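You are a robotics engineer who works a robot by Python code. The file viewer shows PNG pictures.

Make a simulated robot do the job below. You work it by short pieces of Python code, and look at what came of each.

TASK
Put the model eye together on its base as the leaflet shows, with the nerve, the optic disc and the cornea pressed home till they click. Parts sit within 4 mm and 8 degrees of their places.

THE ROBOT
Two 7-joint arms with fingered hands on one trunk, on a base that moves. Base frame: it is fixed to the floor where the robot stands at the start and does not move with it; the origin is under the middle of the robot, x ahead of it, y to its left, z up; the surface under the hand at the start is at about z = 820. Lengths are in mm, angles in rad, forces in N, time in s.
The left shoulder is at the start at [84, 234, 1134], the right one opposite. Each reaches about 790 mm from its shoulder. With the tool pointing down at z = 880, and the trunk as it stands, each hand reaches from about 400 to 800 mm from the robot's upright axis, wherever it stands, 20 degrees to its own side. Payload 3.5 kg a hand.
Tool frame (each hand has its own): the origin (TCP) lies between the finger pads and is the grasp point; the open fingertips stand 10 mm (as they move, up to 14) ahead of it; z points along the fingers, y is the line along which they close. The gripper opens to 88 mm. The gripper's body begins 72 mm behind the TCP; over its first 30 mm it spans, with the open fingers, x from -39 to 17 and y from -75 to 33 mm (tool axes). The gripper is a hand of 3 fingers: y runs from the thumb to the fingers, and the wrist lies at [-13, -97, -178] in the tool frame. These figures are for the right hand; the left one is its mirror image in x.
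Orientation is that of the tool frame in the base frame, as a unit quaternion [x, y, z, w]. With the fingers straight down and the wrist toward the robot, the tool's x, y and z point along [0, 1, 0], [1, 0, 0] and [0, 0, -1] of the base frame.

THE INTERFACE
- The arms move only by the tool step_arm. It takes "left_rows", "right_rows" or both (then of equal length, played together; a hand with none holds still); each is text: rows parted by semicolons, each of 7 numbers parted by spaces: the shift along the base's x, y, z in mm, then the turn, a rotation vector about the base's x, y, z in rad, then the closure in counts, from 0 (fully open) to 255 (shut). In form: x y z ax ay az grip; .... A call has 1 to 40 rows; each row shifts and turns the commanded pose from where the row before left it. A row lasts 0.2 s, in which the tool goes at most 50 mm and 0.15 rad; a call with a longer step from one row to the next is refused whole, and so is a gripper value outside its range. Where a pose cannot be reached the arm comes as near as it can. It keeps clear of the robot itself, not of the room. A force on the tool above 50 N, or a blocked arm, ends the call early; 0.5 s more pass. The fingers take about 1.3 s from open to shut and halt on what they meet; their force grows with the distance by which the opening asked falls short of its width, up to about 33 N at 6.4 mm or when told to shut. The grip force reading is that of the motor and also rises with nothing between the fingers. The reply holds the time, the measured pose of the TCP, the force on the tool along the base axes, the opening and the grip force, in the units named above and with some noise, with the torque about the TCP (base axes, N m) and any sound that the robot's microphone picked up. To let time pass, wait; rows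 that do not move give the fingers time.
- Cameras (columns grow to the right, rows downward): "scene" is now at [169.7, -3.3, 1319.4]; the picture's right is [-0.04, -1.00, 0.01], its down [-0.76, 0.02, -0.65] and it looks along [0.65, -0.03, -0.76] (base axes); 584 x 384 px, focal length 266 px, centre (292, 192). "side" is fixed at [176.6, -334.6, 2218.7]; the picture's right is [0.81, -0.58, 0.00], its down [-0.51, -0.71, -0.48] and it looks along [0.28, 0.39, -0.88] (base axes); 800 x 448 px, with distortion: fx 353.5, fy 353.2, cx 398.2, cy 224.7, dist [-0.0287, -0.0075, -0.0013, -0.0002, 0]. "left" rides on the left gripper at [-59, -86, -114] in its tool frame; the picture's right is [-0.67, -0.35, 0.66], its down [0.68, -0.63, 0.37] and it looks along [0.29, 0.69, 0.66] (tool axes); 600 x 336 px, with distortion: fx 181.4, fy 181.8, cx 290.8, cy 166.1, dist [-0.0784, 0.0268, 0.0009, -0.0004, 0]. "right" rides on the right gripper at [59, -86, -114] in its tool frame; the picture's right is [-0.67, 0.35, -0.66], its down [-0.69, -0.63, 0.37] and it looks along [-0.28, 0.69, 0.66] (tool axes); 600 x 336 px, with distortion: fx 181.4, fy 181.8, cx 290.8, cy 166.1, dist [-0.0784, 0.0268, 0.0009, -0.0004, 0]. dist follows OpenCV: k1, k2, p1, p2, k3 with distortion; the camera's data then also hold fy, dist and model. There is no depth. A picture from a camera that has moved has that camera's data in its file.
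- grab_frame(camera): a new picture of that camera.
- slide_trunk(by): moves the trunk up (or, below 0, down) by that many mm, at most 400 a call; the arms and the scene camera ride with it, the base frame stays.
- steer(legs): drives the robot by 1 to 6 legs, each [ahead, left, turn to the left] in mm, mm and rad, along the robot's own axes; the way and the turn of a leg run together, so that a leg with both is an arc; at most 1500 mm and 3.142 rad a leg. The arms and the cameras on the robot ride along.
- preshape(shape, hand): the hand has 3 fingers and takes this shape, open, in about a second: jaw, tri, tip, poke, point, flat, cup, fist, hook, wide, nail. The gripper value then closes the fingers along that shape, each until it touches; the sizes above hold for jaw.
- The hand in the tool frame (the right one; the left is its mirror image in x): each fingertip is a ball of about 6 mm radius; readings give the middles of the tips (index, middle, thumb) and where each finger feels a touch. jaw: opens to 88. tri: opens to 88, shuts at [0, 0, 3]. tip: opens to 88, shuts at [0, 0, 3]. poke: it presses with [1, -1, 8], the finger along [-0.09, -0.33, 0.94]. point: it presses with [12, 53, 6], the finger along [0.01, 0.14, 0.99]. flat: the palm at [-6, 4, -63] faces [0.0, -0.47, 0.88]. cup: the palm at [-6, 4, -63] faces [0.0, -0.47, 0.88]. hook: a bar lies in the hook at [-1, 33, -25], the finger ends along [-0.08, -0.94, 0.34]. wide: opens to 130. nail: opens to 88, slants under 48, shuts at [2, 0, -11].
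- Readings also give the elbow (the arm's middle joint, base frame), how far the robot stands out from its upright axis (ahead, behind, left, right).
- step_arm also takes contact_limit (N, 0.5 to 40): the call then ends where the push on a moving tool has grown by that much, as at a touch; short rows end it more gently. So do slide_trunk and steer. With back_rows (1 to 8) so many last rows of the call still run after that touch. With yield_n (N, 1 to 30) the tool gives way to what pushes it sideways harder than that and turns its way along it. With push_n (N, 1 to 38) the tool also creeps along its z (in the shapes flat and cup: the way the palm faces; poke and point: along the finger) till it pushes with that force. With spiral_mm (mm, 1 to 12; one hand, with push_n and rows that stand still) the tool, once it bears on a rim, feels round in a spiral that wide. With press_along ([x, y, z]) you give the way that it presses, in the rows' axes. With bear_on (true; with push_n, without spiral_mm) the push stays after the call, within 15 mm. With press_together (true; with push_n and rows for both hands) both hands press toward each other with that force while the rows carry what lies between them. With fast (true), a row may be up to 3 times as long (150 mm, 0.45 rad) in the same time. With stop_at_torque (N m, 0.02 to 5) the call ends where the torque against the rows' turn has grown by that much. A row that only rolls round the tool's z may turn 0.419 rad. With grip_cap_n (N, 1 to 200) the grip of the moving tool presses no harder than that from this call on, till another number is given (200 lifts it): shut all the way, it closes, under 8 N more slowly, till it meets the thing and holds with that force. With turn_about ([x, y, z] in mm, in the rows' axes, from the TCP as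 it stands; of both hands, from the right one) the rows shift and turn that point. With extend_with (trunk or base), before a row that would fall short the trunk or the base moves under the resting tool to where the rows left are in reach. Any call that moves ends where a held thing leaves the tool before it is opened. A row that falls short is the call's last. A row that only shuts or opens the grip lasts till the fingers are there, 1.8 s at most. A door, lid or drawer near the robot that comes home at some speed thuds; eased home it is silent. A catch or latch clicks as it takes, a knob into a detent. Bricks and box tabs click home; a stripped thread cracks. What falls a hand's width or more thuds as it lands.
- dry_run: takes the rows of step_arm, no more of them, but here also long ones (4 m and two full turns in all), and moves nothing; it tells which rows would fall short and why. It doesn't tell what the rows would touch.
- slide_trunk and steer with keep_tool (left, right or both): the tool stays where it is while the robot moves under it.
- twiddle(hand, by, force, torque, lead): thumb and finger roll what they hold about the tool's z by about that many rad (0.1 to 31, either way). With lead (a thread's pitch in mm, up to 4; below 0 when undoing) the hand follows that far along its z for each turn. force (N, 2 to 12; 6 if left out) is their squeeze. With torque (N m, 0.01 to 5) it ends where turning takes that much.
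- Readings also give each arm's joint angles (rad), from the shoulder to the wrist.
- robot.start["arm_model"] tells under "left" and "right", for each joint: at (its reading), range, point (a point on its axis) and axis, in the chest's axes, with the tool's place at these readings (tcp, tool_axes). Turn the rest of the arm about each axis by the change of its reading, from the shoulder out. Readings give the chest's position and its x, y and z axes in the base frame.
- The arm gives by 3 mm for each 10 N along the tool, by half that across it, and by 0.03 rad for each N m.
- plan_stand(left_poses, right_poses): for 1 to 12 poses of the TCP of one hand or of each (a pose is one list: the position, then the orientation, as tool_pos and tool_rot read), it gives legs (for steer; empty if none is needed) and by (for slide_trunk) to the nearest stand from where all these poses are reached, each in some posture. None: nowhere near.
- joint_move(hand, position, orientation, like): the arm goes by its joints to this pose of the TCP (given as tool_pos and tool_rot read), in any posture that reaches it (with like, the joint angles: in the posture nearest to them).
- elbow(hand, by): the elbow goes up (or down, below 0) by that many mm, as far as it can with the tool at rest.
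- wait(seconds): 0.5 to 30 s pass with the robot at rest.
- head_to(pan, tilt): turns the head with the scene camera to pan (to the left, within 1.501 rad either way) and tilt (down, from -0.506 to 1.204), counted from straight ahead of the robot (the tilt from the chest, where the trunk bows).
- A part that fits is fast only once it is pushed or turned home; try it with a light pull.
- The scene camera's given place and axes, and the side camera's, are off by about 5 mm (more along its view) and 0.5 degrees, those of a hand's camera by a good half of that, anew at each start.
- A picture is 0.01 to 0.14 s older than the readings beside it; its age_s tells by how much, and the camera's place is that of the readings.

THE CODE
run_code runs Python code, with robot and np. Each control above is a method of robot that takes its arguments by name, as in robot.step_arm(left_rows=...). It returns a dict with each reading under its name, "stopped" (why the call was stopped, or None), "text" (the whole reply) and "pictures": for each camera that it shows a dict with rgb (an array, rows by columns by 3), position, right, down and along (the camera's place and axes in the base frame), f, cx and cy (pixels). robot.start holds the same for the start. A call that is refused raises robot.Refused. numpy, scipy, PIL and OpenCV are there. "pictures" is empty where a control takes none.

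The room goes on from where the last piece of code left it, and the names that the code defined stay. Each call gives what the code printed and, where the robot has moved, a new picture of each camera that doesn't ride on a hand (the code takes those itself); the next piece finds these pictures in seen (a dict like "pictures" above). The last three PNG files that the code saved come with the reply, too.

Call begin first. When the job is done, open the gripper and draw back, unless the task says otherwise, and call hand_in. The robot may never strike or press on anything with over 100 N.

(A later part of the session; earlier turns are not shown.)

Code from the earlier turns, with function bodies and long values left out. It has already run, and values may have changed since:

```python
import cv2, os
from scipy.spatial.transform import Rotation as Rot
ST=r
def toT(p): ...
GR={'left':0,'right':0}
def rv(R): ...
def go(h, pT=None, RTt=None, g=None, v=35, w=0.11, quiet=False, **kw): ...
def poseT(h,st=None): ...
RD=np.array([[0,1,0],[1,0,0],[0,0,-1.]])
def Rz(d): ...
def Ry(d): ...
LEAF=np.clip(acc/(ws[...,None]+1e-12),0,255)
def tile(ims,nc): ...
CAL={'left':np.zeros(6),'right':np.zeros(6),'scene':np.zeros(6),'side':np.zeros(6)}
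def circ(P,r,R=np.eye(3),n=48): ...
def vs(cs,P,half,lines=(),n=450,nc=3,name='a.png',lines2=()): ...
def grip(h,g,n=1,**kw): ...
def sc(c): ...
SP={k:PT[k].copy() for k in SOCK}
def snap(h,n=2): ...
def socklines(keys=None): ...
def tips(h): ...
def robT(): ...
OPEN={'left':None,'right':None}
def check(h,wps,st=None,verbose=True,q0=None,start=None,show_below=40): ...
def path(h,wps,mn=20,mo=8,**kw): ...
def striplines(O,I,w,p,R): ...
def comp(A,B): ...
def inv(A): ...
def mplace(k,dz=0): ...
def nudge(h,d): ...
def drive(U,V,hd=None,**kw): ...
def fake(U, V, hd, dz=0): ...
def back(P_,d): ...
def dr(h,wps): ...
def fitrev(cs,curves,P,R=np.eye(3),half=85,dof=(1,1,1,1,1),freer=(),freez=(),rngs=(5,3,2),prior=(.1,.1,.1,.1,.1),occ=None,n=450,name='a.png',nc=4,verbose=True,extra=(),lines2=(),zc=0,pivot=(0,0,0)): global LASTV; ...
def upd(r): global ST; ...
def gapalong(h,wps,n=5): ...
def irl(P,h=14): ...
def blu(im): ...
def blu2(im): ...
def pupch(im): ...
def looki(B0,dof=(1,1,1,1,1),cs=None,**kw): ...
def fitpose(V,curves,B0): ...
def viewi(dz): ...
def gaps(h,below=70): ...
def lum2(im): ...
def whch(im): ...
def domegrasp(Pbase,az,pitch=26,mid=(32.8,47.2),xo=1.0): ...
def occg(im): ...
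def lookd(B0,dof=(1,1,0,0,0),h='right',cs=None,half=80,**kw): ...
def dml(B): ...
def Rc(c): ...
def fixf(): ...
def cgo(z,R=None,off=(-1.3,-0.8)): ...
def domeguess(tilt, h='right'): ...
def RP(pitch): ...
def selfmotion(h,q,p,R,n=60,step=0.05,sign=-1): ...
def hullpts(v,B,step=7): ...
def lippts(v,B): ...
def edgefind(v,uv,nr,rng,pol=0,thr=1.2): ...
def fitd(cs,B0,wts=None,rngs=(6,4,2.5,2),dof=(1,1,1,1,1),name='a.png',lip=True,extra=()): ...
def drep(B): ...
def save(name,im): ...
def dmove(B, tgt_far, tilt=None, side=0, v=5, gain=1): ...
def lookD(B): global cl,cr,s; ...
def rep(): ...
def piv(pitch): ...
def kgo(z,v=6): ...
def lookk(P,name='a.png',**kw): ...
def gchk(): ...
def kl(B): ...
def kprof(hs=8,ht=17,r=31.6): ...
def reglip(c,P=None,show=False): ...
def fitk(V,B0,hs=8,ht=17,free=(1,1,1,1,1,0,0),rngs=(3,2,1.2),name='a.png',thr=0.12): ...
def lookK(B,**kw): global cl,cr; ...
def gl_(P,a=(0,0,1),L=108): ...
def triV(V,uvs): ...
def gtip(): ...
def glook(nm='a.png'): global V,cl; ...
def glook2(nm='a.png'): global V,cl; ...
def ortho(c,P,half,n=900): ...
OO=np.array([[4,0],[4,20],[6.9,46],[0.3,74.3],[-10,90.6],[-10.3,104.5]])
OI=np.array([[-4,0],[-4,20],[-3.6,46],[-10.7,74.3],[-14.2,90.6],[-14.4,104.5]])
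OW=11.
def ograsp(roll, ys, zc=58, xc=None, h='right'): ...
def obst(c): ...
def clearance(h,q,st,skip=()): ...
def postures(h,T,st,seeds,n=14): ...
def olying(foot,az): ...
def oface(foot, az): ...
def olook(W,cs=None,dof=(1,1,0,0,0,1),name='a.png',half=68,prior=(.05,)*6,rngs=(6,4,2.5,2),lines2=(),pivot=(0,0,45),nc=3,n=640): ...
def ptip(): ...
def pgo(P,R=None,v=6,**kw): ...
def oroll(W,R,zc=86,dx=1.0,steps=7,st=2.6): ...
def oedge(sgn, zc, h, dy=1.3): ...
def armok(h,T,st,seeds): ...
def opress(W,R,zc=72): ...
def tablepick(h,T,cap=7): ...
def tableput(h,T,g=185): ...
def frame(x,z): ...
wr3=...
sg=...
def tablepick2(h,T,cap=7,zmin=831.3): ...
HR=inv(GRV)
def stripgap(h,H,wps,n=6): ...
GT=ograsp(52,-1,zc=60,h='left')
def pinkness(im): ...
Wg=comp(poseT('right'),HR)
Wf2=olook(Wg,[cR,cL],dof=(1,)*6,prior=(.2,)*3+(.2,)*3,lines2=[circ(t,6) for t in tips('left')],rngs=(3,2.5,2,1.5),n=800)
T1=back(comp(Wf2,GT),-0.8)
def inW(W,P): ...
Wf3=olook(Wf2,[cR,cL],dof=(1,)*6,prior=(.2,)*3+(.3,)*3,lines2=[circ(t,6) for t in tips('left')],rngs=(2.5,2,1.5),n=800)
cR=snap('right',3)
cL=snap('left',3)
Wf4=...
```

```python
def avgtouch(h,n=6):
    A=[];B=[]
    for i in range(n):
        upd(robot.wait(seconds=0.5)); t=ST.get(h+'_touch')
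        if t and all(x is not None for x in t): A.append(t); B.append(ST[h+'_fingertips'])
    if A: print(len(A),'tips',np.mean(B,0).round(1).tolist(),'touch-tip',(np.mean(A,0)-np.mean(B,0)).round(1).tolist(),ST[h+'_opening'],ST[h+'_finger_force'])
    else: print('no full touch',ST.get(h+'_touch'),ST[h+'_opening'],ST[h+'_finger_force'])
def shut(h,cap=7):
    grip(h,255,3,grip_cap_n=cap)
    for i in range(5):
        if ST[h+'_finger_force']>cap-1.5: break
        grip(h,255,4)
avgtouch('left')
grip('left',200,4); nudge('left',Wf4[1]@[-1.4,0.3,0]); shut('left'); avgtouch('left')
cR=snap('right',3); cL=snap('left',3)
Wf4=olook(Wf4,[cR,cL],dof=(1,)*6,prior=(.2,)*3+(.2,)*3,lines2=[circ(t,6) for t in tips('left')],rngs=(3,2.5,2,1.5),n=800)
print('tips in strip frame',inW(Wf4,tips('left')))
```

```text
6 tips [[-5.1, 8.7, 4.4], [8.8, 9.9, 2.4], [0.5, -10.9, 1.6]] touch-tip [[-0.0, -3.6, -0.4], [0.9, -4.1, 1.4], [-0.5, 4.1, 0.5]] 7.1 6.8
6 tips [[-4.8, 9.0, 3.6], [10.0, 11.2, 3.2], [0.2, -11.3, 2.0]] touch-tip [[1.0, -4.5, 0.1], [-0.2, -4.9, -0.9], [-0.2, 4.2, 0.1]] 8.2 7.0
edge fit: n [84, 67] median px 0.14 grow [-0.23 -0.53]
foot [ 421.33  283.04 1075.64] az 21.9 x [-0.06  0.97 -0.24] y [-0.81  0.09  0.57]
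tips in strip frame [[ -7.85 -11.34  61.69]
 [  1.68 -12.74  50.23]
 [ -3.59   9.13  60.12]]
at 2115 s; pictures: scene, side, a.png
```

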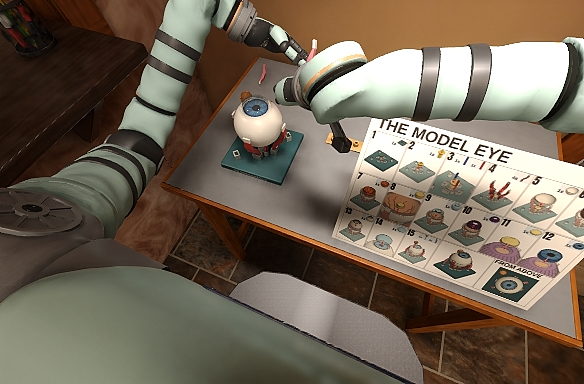

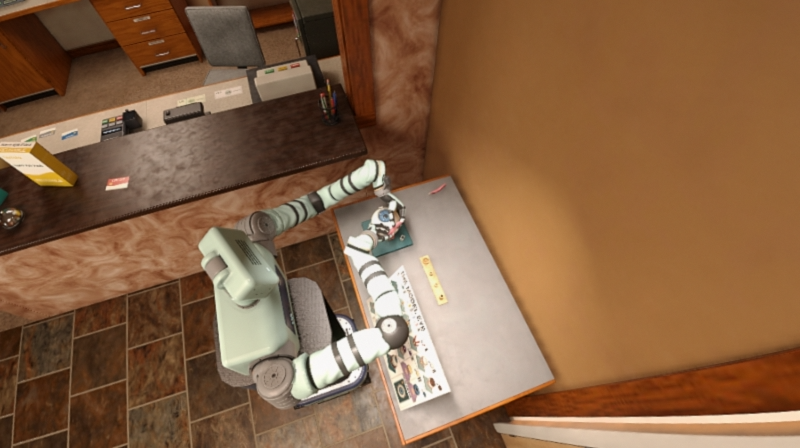

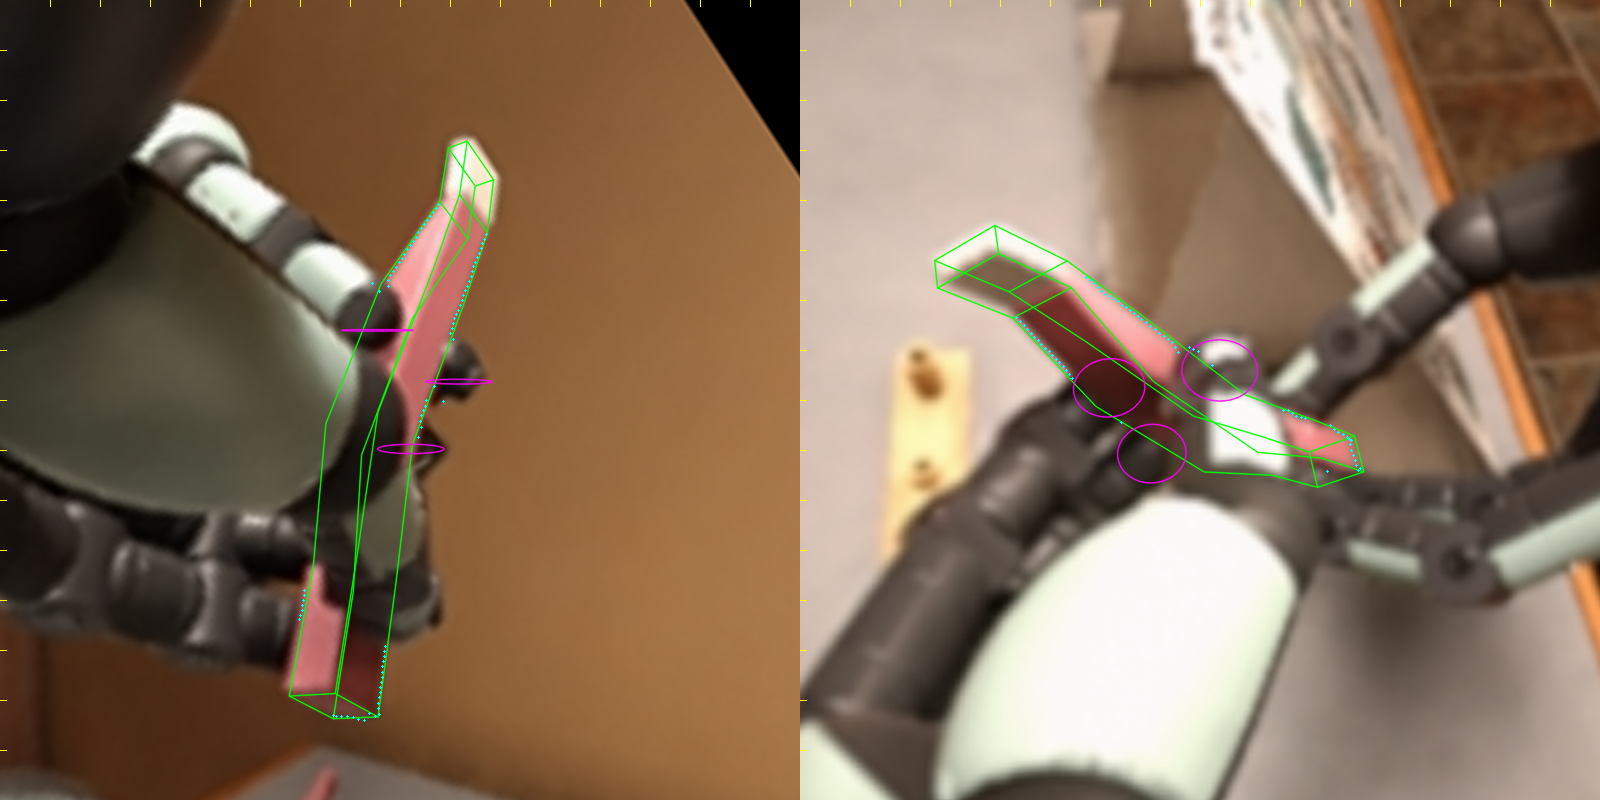

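```python
grip('right',205,4); avgtouch('left',2); print(ST.get('right_touch'),ST['right_opening'])
cR=snap('right',3); cL=snap('left',3)
Wf5=olook(Wf4,[cR,cL],dof=(1,)*6,prior=(.1,)*3+(.1,)*3,lines2=striplines(OO,OI,OW,*Wf4),rngs=(4,3,2,1.5),n=800)
print('tips in strip frame',inW(Wf5,tips('left')))
```

```text
2 tips [[-4.8, 9.0, 3.6], [10.0, 11.2, 3.2], [1.0, -11.3, 1.5]] touch-tip [[1.0, -4.2, 0.1], [0.2, -5.2, 0.1], [-0.8, 5.0, 0.8]] 8.2 6.7
None 17.0
edge fit: n [80, 78] median px 0.17 grow [-0.34 -0.55]
foot [ 420.54  285.26 1076.14] az 18.5 x [-0.02  0.97 -0.23] y [-0.81  0.12  0.58]
tips in strip frame [[ -7.5  -11.55  61.81]
 [  1.7  -12.85  50.08]
 [ -3.09   9.06  59.41]]
at 2118 s; pictures: scene, side, a.png
```

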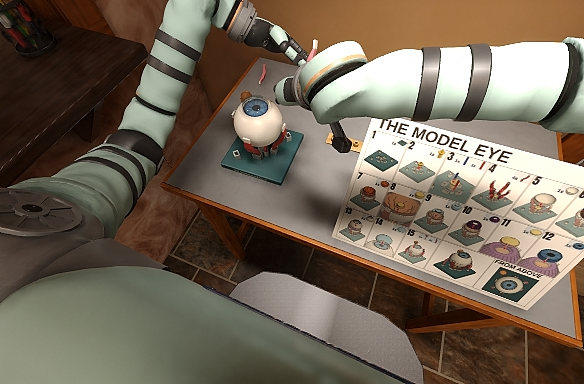

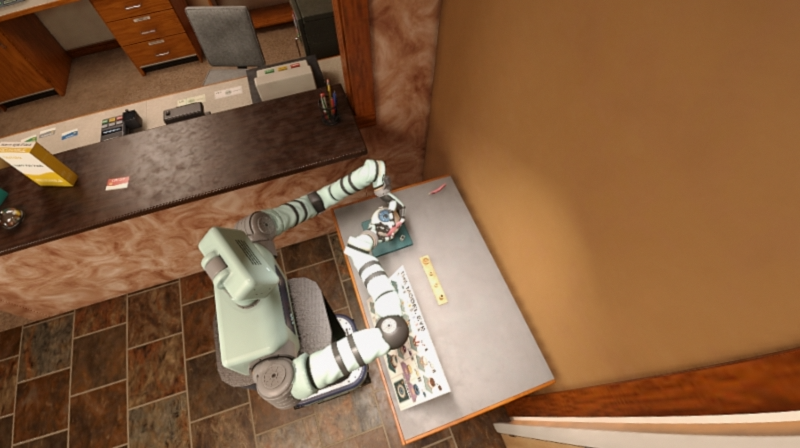

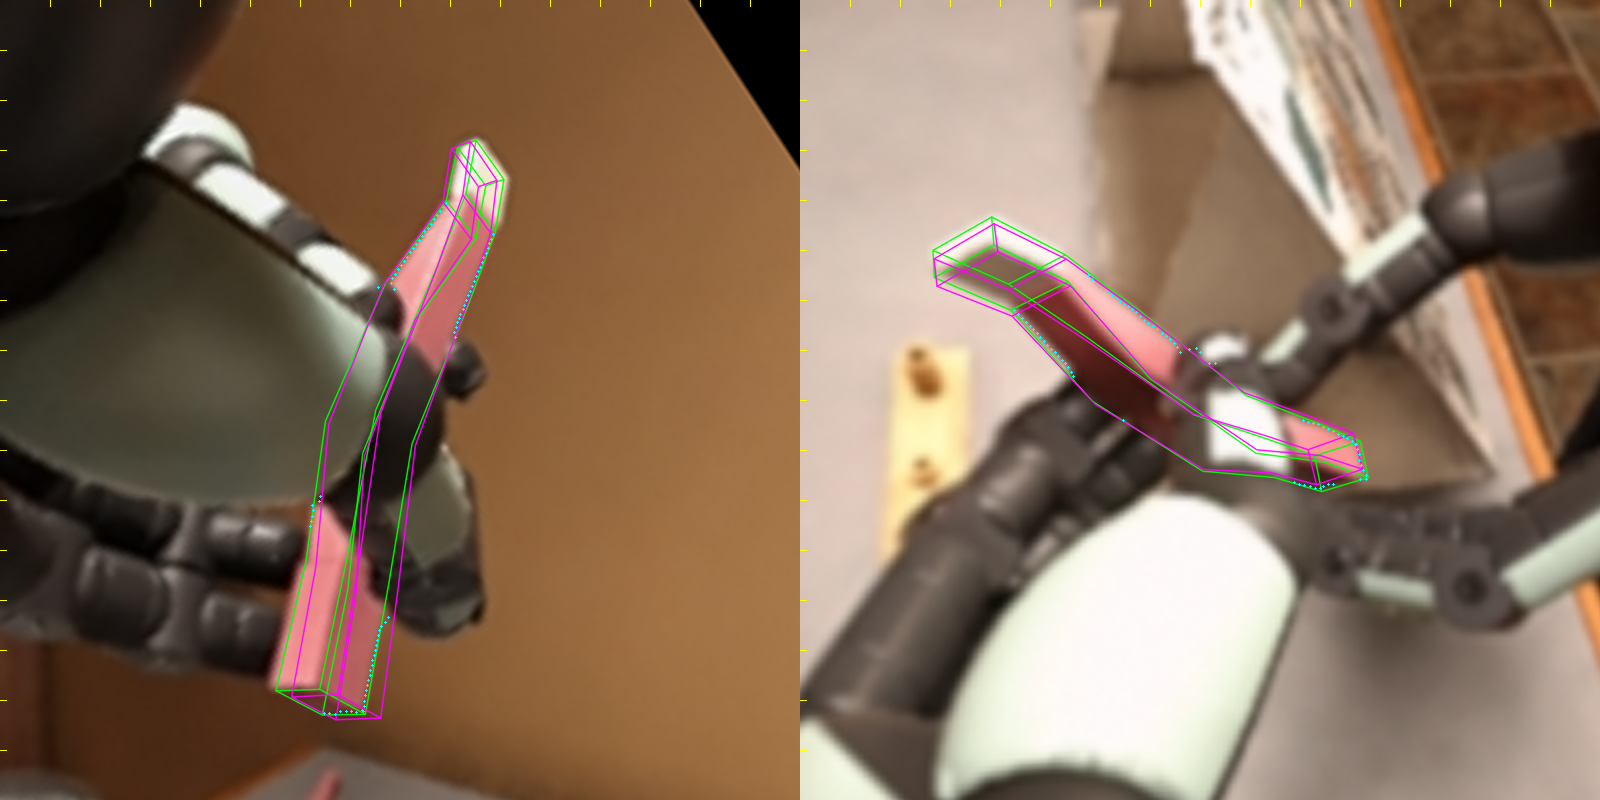

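```python
grip('right',185,3)
TRn=poseT('right'); dr('right',[back(TRn,45)])
go('right',*back(TRn,45),v=8,contact_limit=2.5,quiet=True); print(ST['left_opening'],ST.get('left_touch'))
cR=snap('right',3); cL=snap('left',3)
Wf6=olook(Wf5,[cR,cL],dof=(1,)*6,prior=(.1,)*3+(.1,)*3,lines2=striplines(OO,OI,OW,*Wf5),rngs=(4,3,2,1.5),n=800)
HL=comp(inv(poseT('left')),Wf6); print(HL); print(comp(inv(GT),inv(HL))[0],np.degrees(rv(comp(inv(GT),inv(HL))[1])))
cLhand=cL
```

```text
every row is in reach
9.0 [[-4.8, 4.9, 2.9], [8.7, 5.6, 2.6], [0.2, -7.3, 1.5]]
edge fit: n [140, 85] median px 0.19 grow [-0.17 -0.37]
foot [ 420.97  283.18 1073.85] az 20.7 x [-0.01  0.97 -0.26] y [-0.82  0.14  0.56]
(array([50.42,  2.81, 36.72]), array([[ 0.61,  0.09, -0.79],
       [ 0.06, -1.  , -0.07],
       [-0.79, -0.  , -0.61]]))
[-0.48  1.65  1.39] [-0.2  -0.53 -5.23]
at 2121 s; pictures: scene, side, a.png
```

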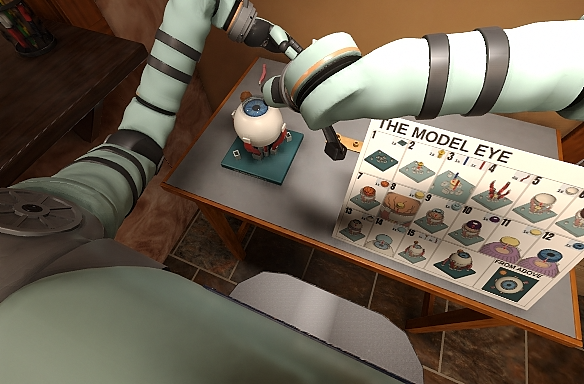

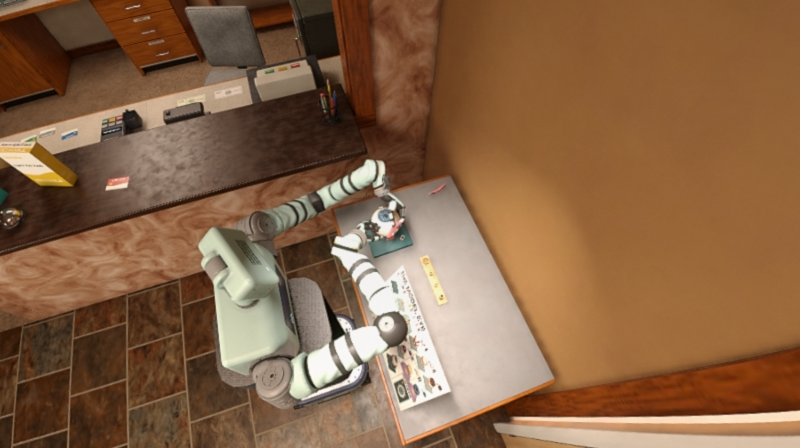

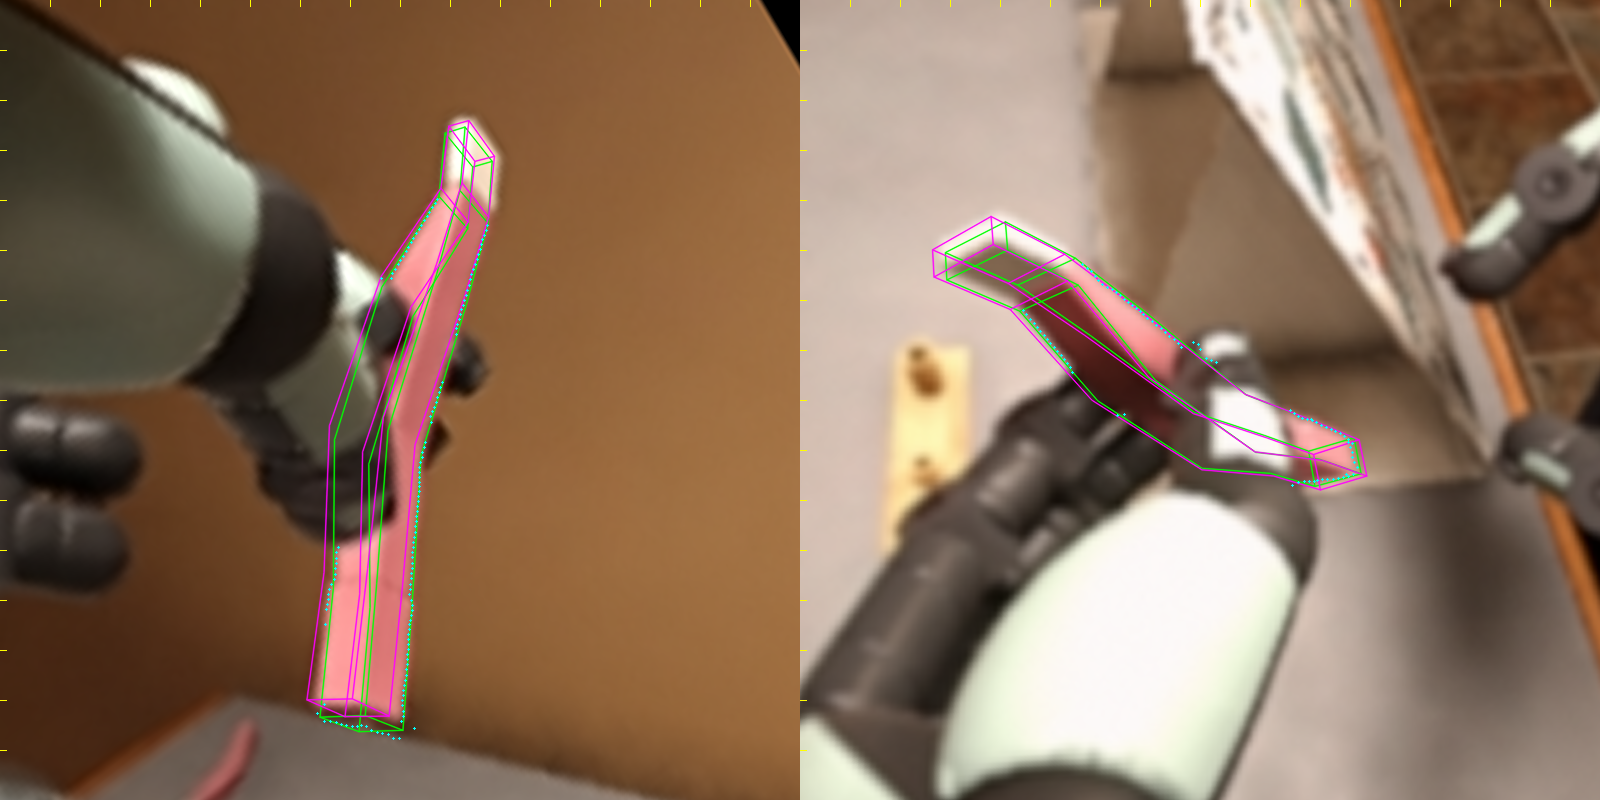

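```python
H5=comp(inv(poseT('left')),Wf5)
HL=((H5[0]+HL[0])/2,Rot.from_rotvec(0.5*rv(H5[1]@HL[1].T)).as_matrix()@HL[1])
TP=lambda k,dz,dr_=0: comp((mplace(k,dz)[0]+mplace(k)[1][:,0]*dr_,mplace(k)[1]),inv(HL))
print(TP('oSW',0))
sd=[[-0.3,0.8,0,2.05,0.5,-0.7,1.8],[0.69,0.59,0.08,1.7,2.09,-2.07,1.96],[0,0.6,0,2,1,-1,1.8]]
OPEN['left']=22
for (U,V,H_) in [(-40,126,-0.5),(-20,90,0),(-10,50,0),(0,20,0),(-40,60,0),(-30,60,8)]:
    st=ST if U==-40 and V==126 else fake(U,V,H_)
    print(U,V,H_)
    for dz in (0,30):
        for o in postures('left',TP('oSW',dz),st,sd,n=6)[:2]: print('   ',dz,o)
```

```text
(array([402.99, 469.93, 901.43]), array([[-0.49,  0.65,  0.58],
       [ 0.36,  0.76, -0.55],
       [-0.8 , -0.06, -0.6 ]]))
-40 126 -0.5
    0 (49, np.float64(0.47), array([-0.21,  0.69, -0.03,  2.05,  0.47, -0.81,  1.87]), {'mW': (57, 'knuckle'), 'eye': (49, 'knuckle')}, array([ -51.,  558., 1001.]))
    0 (49, np.float64(0.47), array([-0.21,  0.54,  0.06,  2.05,  0.57, -0.86,  1.67]), {'mW': (57, 'knuckle'), 'eye': (49, 'knuckle')}, array([-54., 525., 978.]))
    30 (53, np.float64(0.39), array([-0.21,  0.73, -0.  ,  2.12,  0.54, -0.9 ,  1.92]), {'mW': (58, 'knuckle'), 'eye': (53, 'knuckle')}, array([ -47.,  569., 1009.]))
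    30 (53, np.float64(0.39), array([-0.2 ,  0.6 ,  0.08,  2.12,  0.62, -0.96,  1.75]), {'mW': (58, 'knuckle'), 'eye': (53, 'knuckle')}, array([-50., 539., 986.]))
-20 90 0
    0 (49, np.float64(0.51), array([-0.26,  0.79, -0.  ,  2.  ,  0.55, -0.69,  1.83]), {'mW': (56, 'knuckle'), 'eye': (49, 'knuckle')}, array([ -53.,  544., 1025.]))
    0 (49, np.float64(0.5), array([-0.15,  0.19,  0.41,  2.01,  0.9 , -1.07,  1.11]), {'mW': (57, 'knuckle'), 'eye': (49, 'knuckle')}, array([-31., 399., 940.]))
    30 (53, np.float64(0.43), array([-0.27,  0.84,  0.04,  2.08,  0.61, -0.77,  1.88]), {'mW': (58, 'knuckle'), 'eye': (53, 'knuckle')}, array([ -51.,  554., 1036.]))
    30 (53, np.float64(0.43), array([-0.26,  0.69,  0.13,  2.08,  0.72, -0.86,  1.68]), {'mW': (58, 'knuckle'), 'eye': (53, 'knuckle')}, array([ -55.,  523., 1007.]))
-10 50 0
    0 (49, np.float64(0.58), array([-0.32,  0.91,  0.03,  1.94,  0.62, -0.54,  1.78]), {'mW': (57, 'knuckle'), 'eye': (49, 'knuckle')}, array([ -51.,  527., 1055.]))
    0 (49, np.float64(0.57), array([-0.16,  0.26,  0.49,  1.95,  1.04, -1.07,  1.03]), {'mW': (57, 'knuckle'), 'eye': (49, 'knuckle')}, array([-26., 381., 946.]))
    30 (53, np.float64(0.5), array([-0.34,  0.95,  0.08,  2.01,  0.68, -0.62,  1.82]), {'mW': (58, 'knuckle'), 'eye': (53, 'knuckle')}, array([ -53.,  536., 1068.]))
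    30 (53, np.float64(0.5), array([-0.32,  0.79,  0.18,  2.01,  0.83, -0.73,  1.59]), {'mW': (58, 'knuckle'), 'eye': (53, 'knuckle')}, array([ -57.,  507., 1033.]))
0 20 0
    0 (49, np.float64(0.63), array([-0.37,  1.  ,  0.04,  1.88,  0.68, -0.42,  1.74]), {'mW': (57, 'knuckle'), 'eye': (49, 'knuckle')}, array([ -46.,  512., 1080.]))
    0 (49, np.float64(0.62), array([-0.18,  0.33,  0.53,  1.89,  1.14, -1.05,  0.97]), {'mW': (57, 'knuckle'), 'eye': (49, 'knuckle')}, array([-22., 371., 955.]))
    30 (53, np.float64(0.56), array([-0.4 ,  1.04,  0.1 ,  1.95,  0.74, -0.49,  1.77]), {'mW': (58, 'knuckle'), 'eye': (53, 'knuckle')}, array([ -50.,  520., 1094.]))
    30 (53, np.float64(0.54), array([-0.17,  0.36,  0.56,  1.97,  1.15, -1.14,  1.08]), {'mW': (58, 'knuckle'), 'eye': (53, 'knuckle')}, array([-20., 380., 958.]))
-40 60 0
    0 (49, np.float64(0.63), array([-0.21,  0.88, -0.02,  1.89,  0.62, -0.6 ,  1.79]), {'mW': (57, 'knuckle'), 'eye': (49, 'knuckle')}, array([ -53.,  532., 1041.]))
    0 (49, np.float64(0.62), array([-0.07,  0.24,  0.47,  1.9 ,  0.97, -1.08,  1.05]), {'mW': (57, 'knuckle'), 'eye': (49, 'knuckle')}, array([-26., 386., 942.]))
    30 (53, np.float64(0.55), array([-0.22,  0.93,  0.03,  1.96,  0.68, -0.68,  1.83]), {'mW': (58, 'knuckle'), 'eye': (53, 'knuckle')}, array([ -53.,  542., 1053.]))
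    30 (53, np.float64(0.54), array([-0.05,  0.27,  0.49,  1.97,  0.98, -1.19,  1.15]), {'mW': (58, 'knuckle'), 'eye': (53, 'knuckle')}, array([-21., 393., 944.]))
-30 60 8
    0 (49, np.float64(0.68), array([-0.01,  0.87, -0.19,  1.83,  0.66, -0.64,  1.75]), {'mW': (57, 'knuckle'), 'eye': (49, 'knuckle')}, array([ -54.,  528., 1032.]))
    0 (49, np.float64(0.61), array([ 0.05,  0.21,  0.36,  1.84,  0.94, -1.11,  1.02]), {'mW': (57, 'knuckle'), 'eye': (49, 'knuckle')}, array([-22., 378., 939.]))
    30 (53, np.float64(0.61), array([-0.01,  0.91, -0.15,  1.91,  0.72, -0.72,  1.79]), {'mW': (58, 'knuckle'), 'eye': (53, 'knuckle')}, array([ -54.,  537., 1042.]))
    30 (53, np.float64(0.6), array([ 0.07,  0.23,  0.38,  1.91,  0.95, -1.22,  1.12]), {'mW': (58, 'knuckle'), 'eye': (53, 'knuckle')}, array([-16., 384., 942.]))
at 2121 s; pictures: none, as the robot has not moved
```

```python
p,R=poseT('right')
wr5=[(p+[-25,-40,40],R),(np.array([400,90,1210.]),wr3[0][1])]
o=check('right',wr5,show_below=70); ok=dr('right',wr5); gapalong('right',wr5)
if ok:
    path('right',wr5,v=25,w=0.09); print(ST['right_joint angles'],ST['left_opening'])
```

```text
[ 365.  248. 1155.] ik 0.002 {} elb [ 304. -112. 1334.] q [ 1.85  0.5  -1.36  2.05  1.23 -1.33  0.48]
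[ 400.   90. 1210.] ik 0.002 {} elb [ 248. -272. 1344.] q [ 1.74  1.05 -1.16  2.14  1.65 -1.33  1.37]
every row is in reach
min gap (40, 'finger', 'finger', [385.0, 280.0, 1123.0])
right T [ 399.36   89.91 1212.1 ] F [-0.9  -0.47 -0.5 ] open 22.4 gf 0.2 elb [ 248. -275. 1347.]  ['left_touch: [[-5.6, 5.7, 3.5], [8.9, 6.6, 3.1], [-0.2, -7.1, 2.6]]', 'stops so far: 1']
[1.749, 1.056, -1.164, 2.142, 1.658, -1.332, 1.389] 6.6
at 2126 s; pictures: scene, side
```

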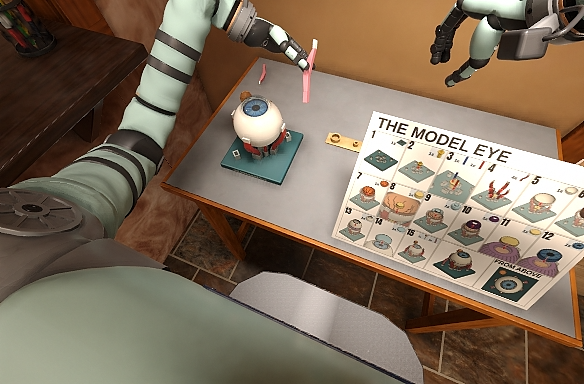

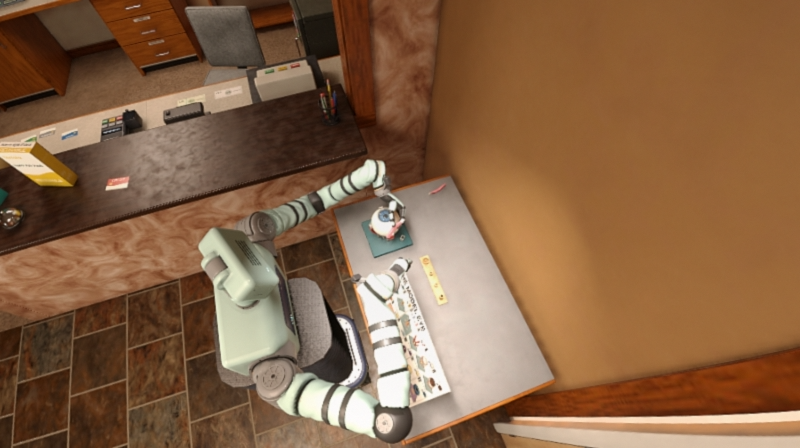

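```python
print(LEAF.shape); Hh,Ww=LEAF.shape[:2]
save('leaf.png',cv2.resize(LEAF[int(Hh*0.66):,int(Ww*0.3):],None,fx=1.3,fy=1.3,interpolation=cv2.INTER_CUBIC))
drive(-35,65,0); print(robT(),poseT('left')[0],ST['left_opening'],ST['left_joint angles'])
```

```text
(1050, 1417, 3)
robot [-29.85  62.1    0.01]  ['left_touch: [[-5.5, 4.9, 3.7], [8.4, 6.5, 2.4], [0.6, -6.3, 1.5]]', 'stops so far: 1']
[-29.85  62.1    0.01] [ 462.56  239.65 1123.9 ] 7.9 [0.689, 0.648, 0.023, 1.665, 2.159, -1.99, 1.923]
at 2128 s; pictures: scene, side, leaf.png
```

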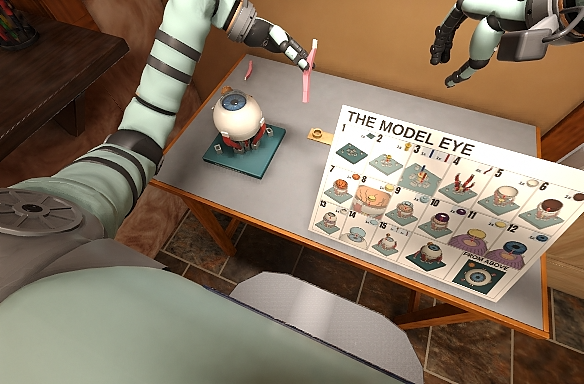

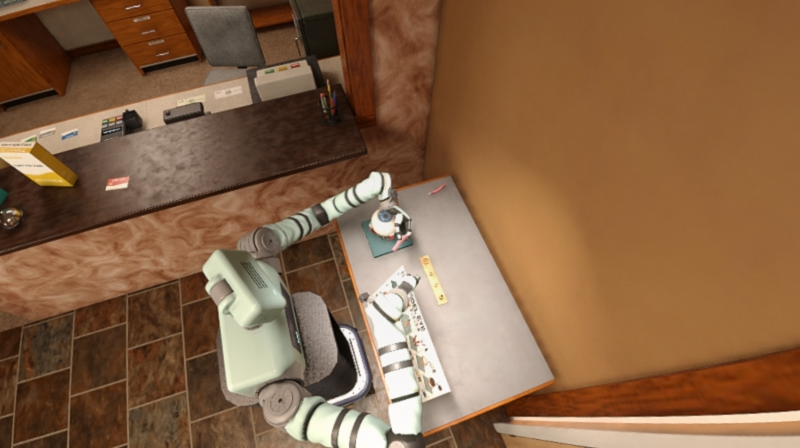

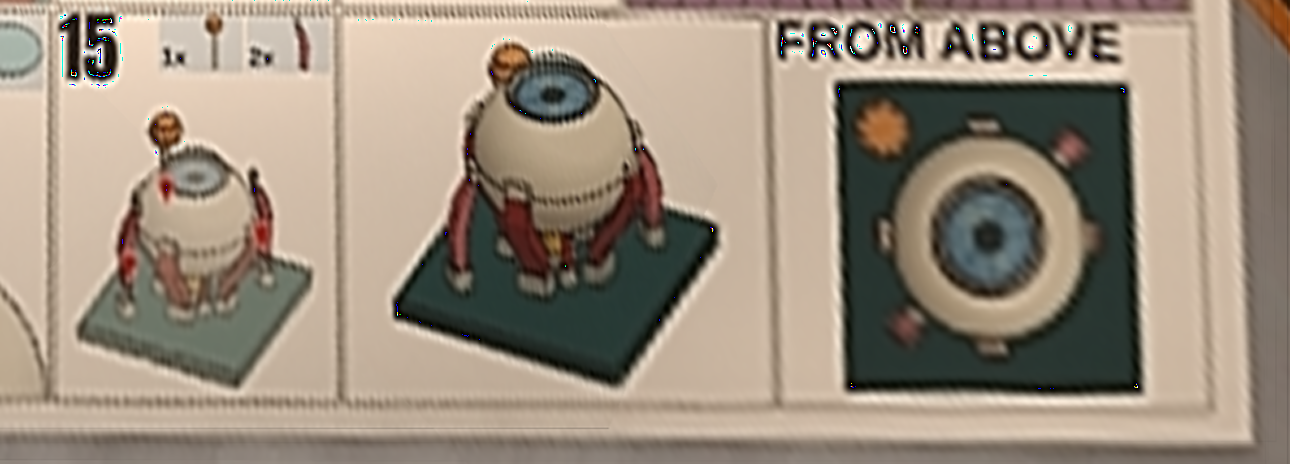

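```python
def slerp(Ra,Rb,t): return Rot.from_rotvec(t*rv(Rb@Ra.T)).as_matrix()@Ra
p,R=poseT('left'); Tf=TP('oSW',0); print(np.degrees(rv(Tf[1]@R.T)))
wl5=[(np.array([420,320,1130.]),slerp(R,Tf[1],.4)),(np.array([385,430,1100.]),slerp(R,Tf[1],.85)),TP('oSW',110,35),TP('oSW',45,25),TP('oSW',26,8)]
o=check('left',wl5,show_below=90); dr('left',wl5); stripgap('left',HL,wl5[:4]); gapalong('left',wl5)
```

```text
[ 27.92 -27.78  48.03]
[ 420.  320. 1130.] ik 0.000 {} elb [ 125.  513. 1046.] q [ 0.41  0.78  0.26  2.09  1.92 -1.93  2.06]
[ 385.  430. 1100.] ik 0.000 {'eye': (87, 'finger')} elb [ 36. 490. 993.] q [ 0.09  0.61  0.58  2.32  1.51 -1.88  1.88]
[ 378.  494. 1011.] ik 0.000 {'mW': (69, 'finger'), 'mS': (71, 'finger'), 'eye': (61, 'finger')} elb [ -4. 412. 947.] q [-0.03  0.3   0.69  2.2   1.22 -1.58  1.33]
[385. 487. 946.] ik 0.000 {'sock': (70, 'finger'), 'mW': (37, 'finger'), 'mS': (40, 'finger'), 'eye': (29, 'finger')} elb [-12. 371. 935.] q [-0.05  0.16  0.66  2.08  1.11 -1.38  1.08]
[397. 475. 927.] ik 0.002 {'gland': (79, 'finger'), 'sock': (49, 'finger'), 'mW': (23, 'finger'), 'mS': (27, 'finger'), 'eye': (12, 'finger')} elb [ -5. 356. 932.] q [-0.03  0.11  0.63  2.03  1.04 -1.32  1.03]
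every row is in reach
strip gaps {'sock': (20, [382.0, 487.0, 885.0]), 'mW': (48, [382.0, 487.0, 885.0]), 'mS': (44, [376.0, 460.0, 994.0]), 'eye': (28, [382.0, 487.0, 885.0])}
min gap (207, 'finger', 'finger', [454.0, 256.0, 1125.0])
at 2128 s; pictures: scene, side
```

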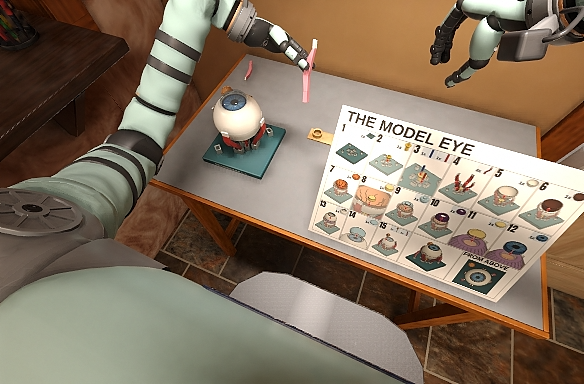

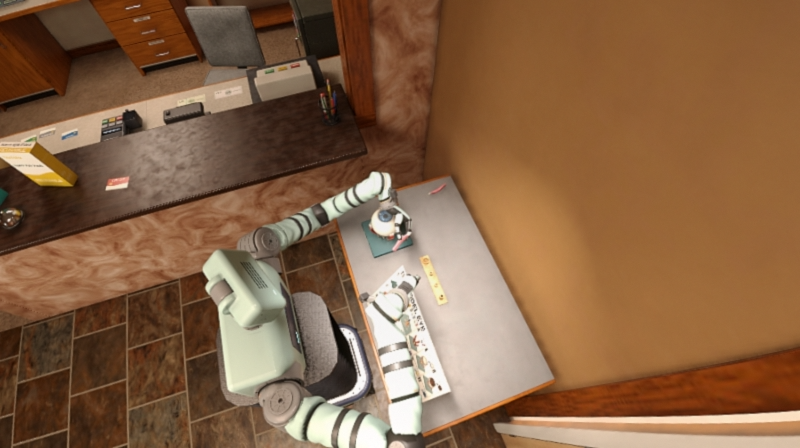

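```python
for w_ in wl5[:3]:
    r=go('left',*w_,v=15,w=0.07,quiet=True); assert not r['stopped']
    print(poseT('left')[0],ST['left_joint angles'],toT(ST['left_elbow']),gaps('left',80),ST['left_opening'])
    assert not gaps('left',35)
o=check('left',wl5[3:]+[TP('oSW',0)],show_below=70)
cL=snap('left',3); Wg=comp(poseT('left'),HL)
save('b.png',cv2.resize(cL['rgb'],None,fx=2,fy=2,interpolation=cv2.INTER_CUBIC))
```

```text
[ 420.16  319.95 1128.8 ] [0.407, 0.773, 0.258, 2.079, 1.913, -1.93, 2.051] [ 127.89  510.06 1049.  ] {} 7.5
[ 384.23  428.21 1099.7 ] [0.091, 0.614, 0.572, 2.323, 1.508, -1.871, 1.878] [ 36.59 492.67 993.7 ] {} 7.5
[ 378.54  491.47 1013.8 ] [-0.028, 0.305, 0.682, 2.196, 1.208, -1.566, 1.34] [ -2.39 413.66 947.4 ] {'mW': (72, 'finger'), 'mS': (72, 'finger'), 'eye': (63, 'finger')} 7.7
[385. 487. 946.] ik 0.000 {'mW': (37, 'finger'), 'mS': (40, 'finger'), 'eye': (29, 'finger')} elb [-14. 374. 937.] q [-0.06  0.17  0.65  2.06  1.11 -1.37  1.08]
[397. 475. 927.] ik 0.002 {'sock': (49, 'finger'), 'mW': (23, 'finger'), 'mS': (27, 'finger'), 'eye': (12, 'finger')} elb [ -7. 359. 934.] q [-0.04  0.12  0.62  2.02  1.04 -1.31  1.02]
[403. 470. 901.] ik 0.002 {'sock': (23, 'finger'), 'mW': (18, 'finger'), 'mS': (21, 'finger'), 'eye': (12, 'finger'), 'ftable': (64, 'finger')} elb [ -7. 347. 932.] q [-0.03  0.09  0.61  1.95  1.   -1.22  0.93]
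at 2134 s; pictures: scene, side, b.png
```

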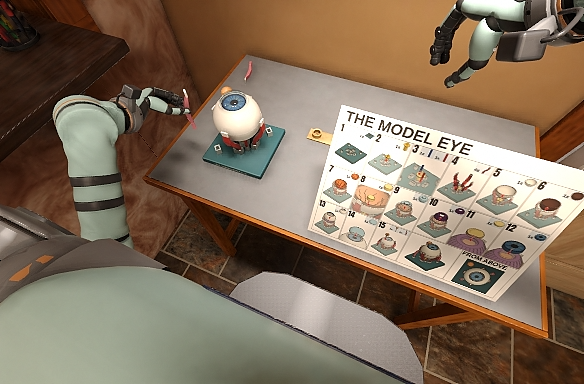

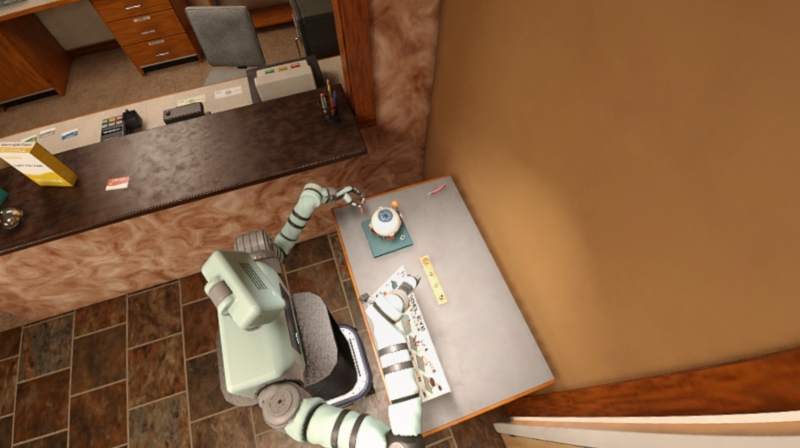

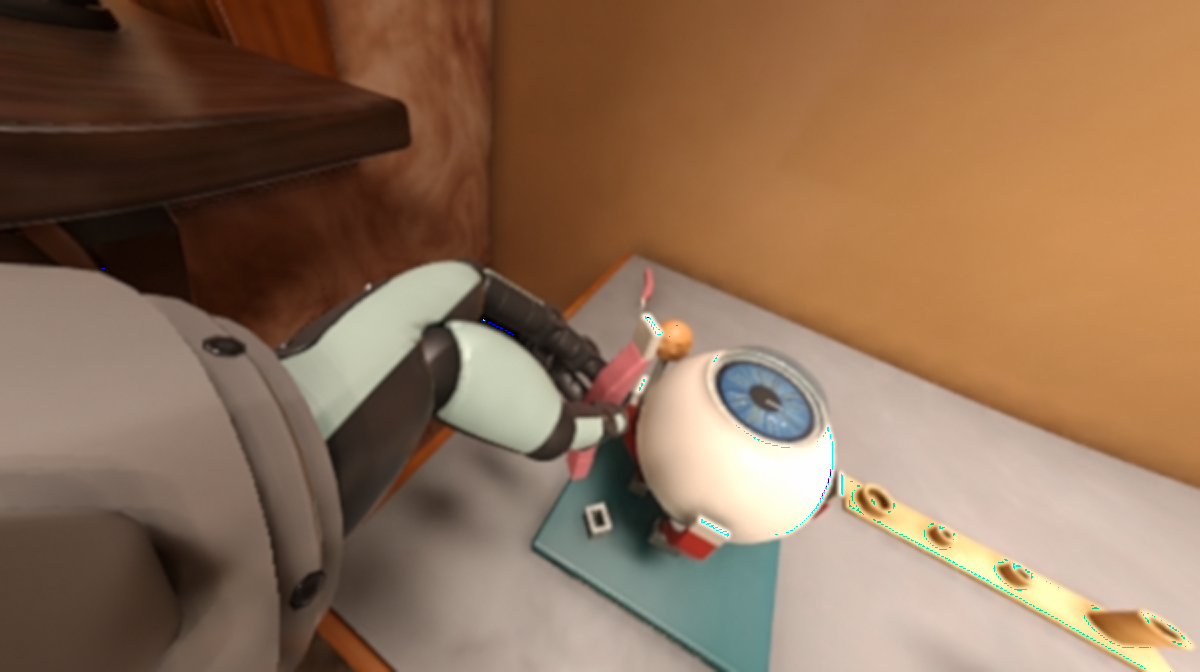

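```python
go('left',*TP('oSW',45,22),v=10,w=0.05,quiet=True,contact_limit=3)
print(ST['left_joint angles'],gaps('left',80))
CAMR=np.array([59,-86,-114.])
def obs(P,yaw,pitch): 
    R=Rz(yaw)@Ry(-pitch)@RD; c=np.array(P)+R@CAMR; d=SP['oSW']-c; 
    return (np.array(P,float),R),c.round(),round(np.linalg.norm(d)),round(np.degrees(np.arctan2(d[1],d[0]))),round(np.degrees(np.arcsin(d[2]/np.linalg.norm(d)))),((SP['oSW']-np.array(P))@R).round()
for P,yaw,pitch in [((400,325,890),55,0),((400,320,890),60,25),((420,310,890),70,20),((370,340,890),45,20),((440,310,890),75,0)]:
    T_,*info=obs(P,yaw,pitch); print(P,yaw,pitch,info)
    wps=[(np.array([400,220,1150.]),slerp(poseT('right')[1],T_[1],.6)),(np.r_[T_[0][:2]-[10,20],1000],T_[1]),T_]
    o=check('right',wps,verbose=False); print('   ',[(round(e,3),{k:v for k,v in b.items() if v[0]<50}) for e,b,q in o],o[-1][2]); gapalong('right',wps)
```

```text
[-0.077, 0.216, 0.613, 2.063, 1.091, -1.321, 1.115] {'sock': (71, 'finger'), 'mW': (39, 'finger'), 'mS': (42, 'finger'), 'eye': (31, 'finger')}
(400, 325, 890) 55 0 [array([ 302.,  288., 1004.]), 252, 62, -35, array([ 83., 119.,  30.])]
    [(np.float64(0.0), {}), (np.float64(0.0), {}), (np.float64(0.0), {'leaflet': (43, 'fore'), 'sock': (19, 'finger'), 'mE': (13, 'finger'), 'mS': (48, 'finger'), 'eye': (12, 'finger')})] [ 1.43 -0.19 -1.49  0.86  1.26 -0.84  0.8 ]
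min gap (113, 'finger', 'finger', [398.0, 321.0, 912.0])
(400, 320, 890) 60 25 [array([286., 240., 957.]), 274, 63, -21, array([ 75., 105.,  82.])]
    [(np.float64(0.0), {}), (np.float64(0.0), {'leaflet': (43, 'flange')}), (np.float64(0.0), {'leaflet': (-2, 'wrist'), 'sock': (27, 'finger'), 'mE': (26, 'finger'), 'eye': (28, 'finger')})] [ 1.17  0.01 -1.44  1.19  0.33 -0.52  1.19]
min gap (124, 'finger', 'finger', [400.0, 320.0, 890.0])
(420, 310, 890) 70 20 [array([324., 218., 968.]), 285, 73, -22, array([ 73., 124.,  78.])]
    [(np.float64(0.0), {}), (np.float64(0.0), {'leaflet': (14, 'flange')}), (np.float64(0.0), {'leaflet': (-41, 'wrist'), 'sock': (26, 'finger'), 'mE': (14, 'finger'), 'eye': (26, 'finger')})] [ 1.29  0.02 -1.51  1.04  1.07 -0.31  0.42]
min gap (135, 'finger', 'finger', [420.0, 310.0, 890.0])
(370, 340, 890) 45 20 [array([244., 297., 968.]), 257, 48, -25, array([70., 96., 67.])]
    [(np.float64(0.0), {}), (np.float64(0.0), {}), (np.float64(0.0), {'sock': (27, 'finger'), 'mE': (47, 'finger'), 'mS': (39, 'finger'), 'eye': (28, 'finger')})] [ 1.35 -0.13 -1.64  1.2   0.45 -0.95  1.76]
min gap (102, 'finger', 'finger', [370.0, 340.0, 890.0])
(440, 310, 890) 75 0 [array([ 361.,  242., 1004.]), 272, 80, -32, array([ 80., 144.,  30.])]
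    [(np.float64(0.0), {}), (np.float64(0.0), {'leaflet': (38, 'wrist'), 'mE': (49, 'finger')}), (np.float64(0.0), {'leaflet': (-7, 'fore'), 'sock': (19, 'finger'), 'mE': (-4, 'finger'), 'eye': (13, 'finger')})] [ 1.39 -0.3  -1.18  0.4   1.72 -0.87 -0.28]
min gap (135, 'finger', 'finger', [438.0, 306.0, 912.0])
at 2137 s; pictures: scene, side
```

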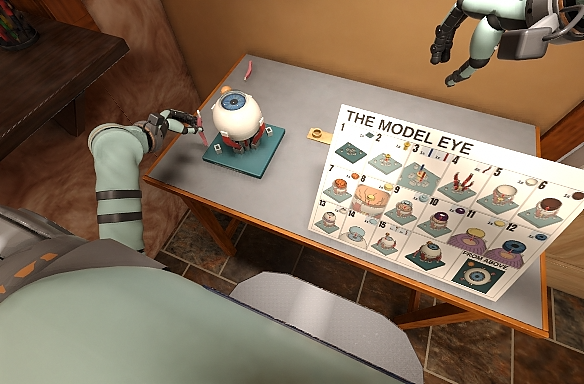

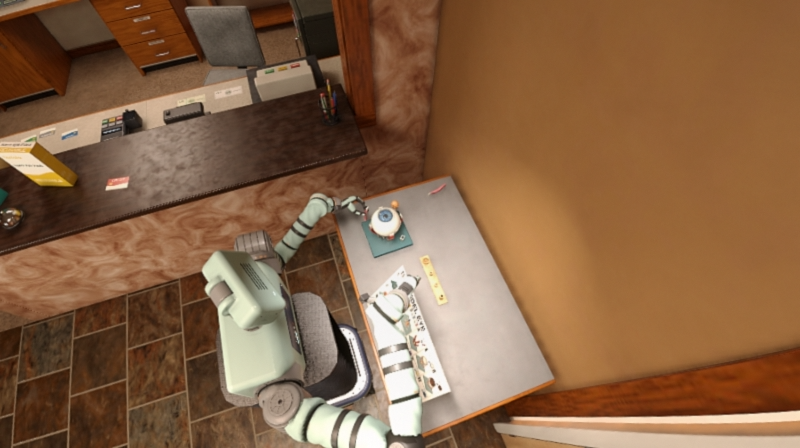

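```python
TO,*info=obs((358,335,890),45,18); print(info)
wps=[(np.array([400,220,1160.]),slerp(poseT('right')[1],TO[1],.6)),(np.array([350,310,1010.]),TO[1]),TO]
GR['right']=215
o=check('right',wps,show_below=70); ok=dr('right',wps); gapalong('right',wps)
assert ok
for w_ in wps:
    path('right',[w_],mn=30,mo=20,v=22,w=0.09)
print(gaps('right'),gaps('left'),ST['left_opening'])
cL=snap('left',3); cR=snap('right',3); Wg=comp(poseT('left'),HL)
vs([cL,cR],SP['oSW']+[-5,5,25],60,lines=striplines(OO,OI,OW,*Wg),lines2=socklines(['oSW']),n=800)
```

```text
[array([234., 294., 972.]), 267, 47, -25, array([ 65., 110.,  68.])]
[ 400.  220. 1160.] ik 0.000 {} elb [ 313. -168. 1309.] q [ 1.78  0.46 -1.27  1.81  1.3  -1.32  1.58]
[ 350.  310. 1010.] ik 0.000 {} elb [ 302.  -80. 1203.] q [ 1.56  0.08 -1.47  1.62  0.81 -1.25  1.77]
[358. 335. 890.] ik 0.000 {'sock': (32, 'finger'), 'mE': (58, 'finger'), 'mS': (46, 'finger'), 'eye': (39, 'finger'), 'ftable': (55, 'finger')} elb [ 268.  -45. 1133.] q [ 1.37 -0.12 -1.65  1.25  0.52 -1.    1.77]
every row is in reach
min gap (106, 'finger', 'finger', [358.0, 335.0, 890.0])
right T [ 400.27  222.47 1159.7 ] F [-0.22  0.04  0.4 ] open 13.9 gf 0.0 elb [ 316. -171. 1311.]  ['left_touch: [[-6.5, 5.4, 2.3], [9.1, 5.1, 2.8], [-0.8, -5.5, 2.0]]', 'stops so far: 1']
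right T [ 347.93  309.63 1009.3 ] F [-0.49  0.59  0.4 ] open 13.9 gf 0.0 elb [ 305.  -85. 1198.]  ['left_touch: [[-6.0, 5.3, 3.7], [9.0, 6.1, 2.7], [-0.9, -5.8, 2.6]]', 'stops so far: 1']
right T [357.91 335.61 891.  ] F [-0.25  0.14  0.2 ] open 13.9 gf 0.0 elb [ 271.  -51. 1129.]  ['left_touch: [[-5.5, 5.4, 4.3], [10.3, 6.2, 3.1], [-1.3, -7.2, 3.3]]', 'stops so far: 1']
{'sock': (37, 'finger'), 'mE': (64, 'finger'), 'mS': (50, 'finger'), 'eye': (44, 'finger')} {'mW': (40, 'finger'), 'mS': (42, 'finger'), 'eye': (31, 'finger')} 7.1
at 2144 s; pictures: scene, side, a.png
```

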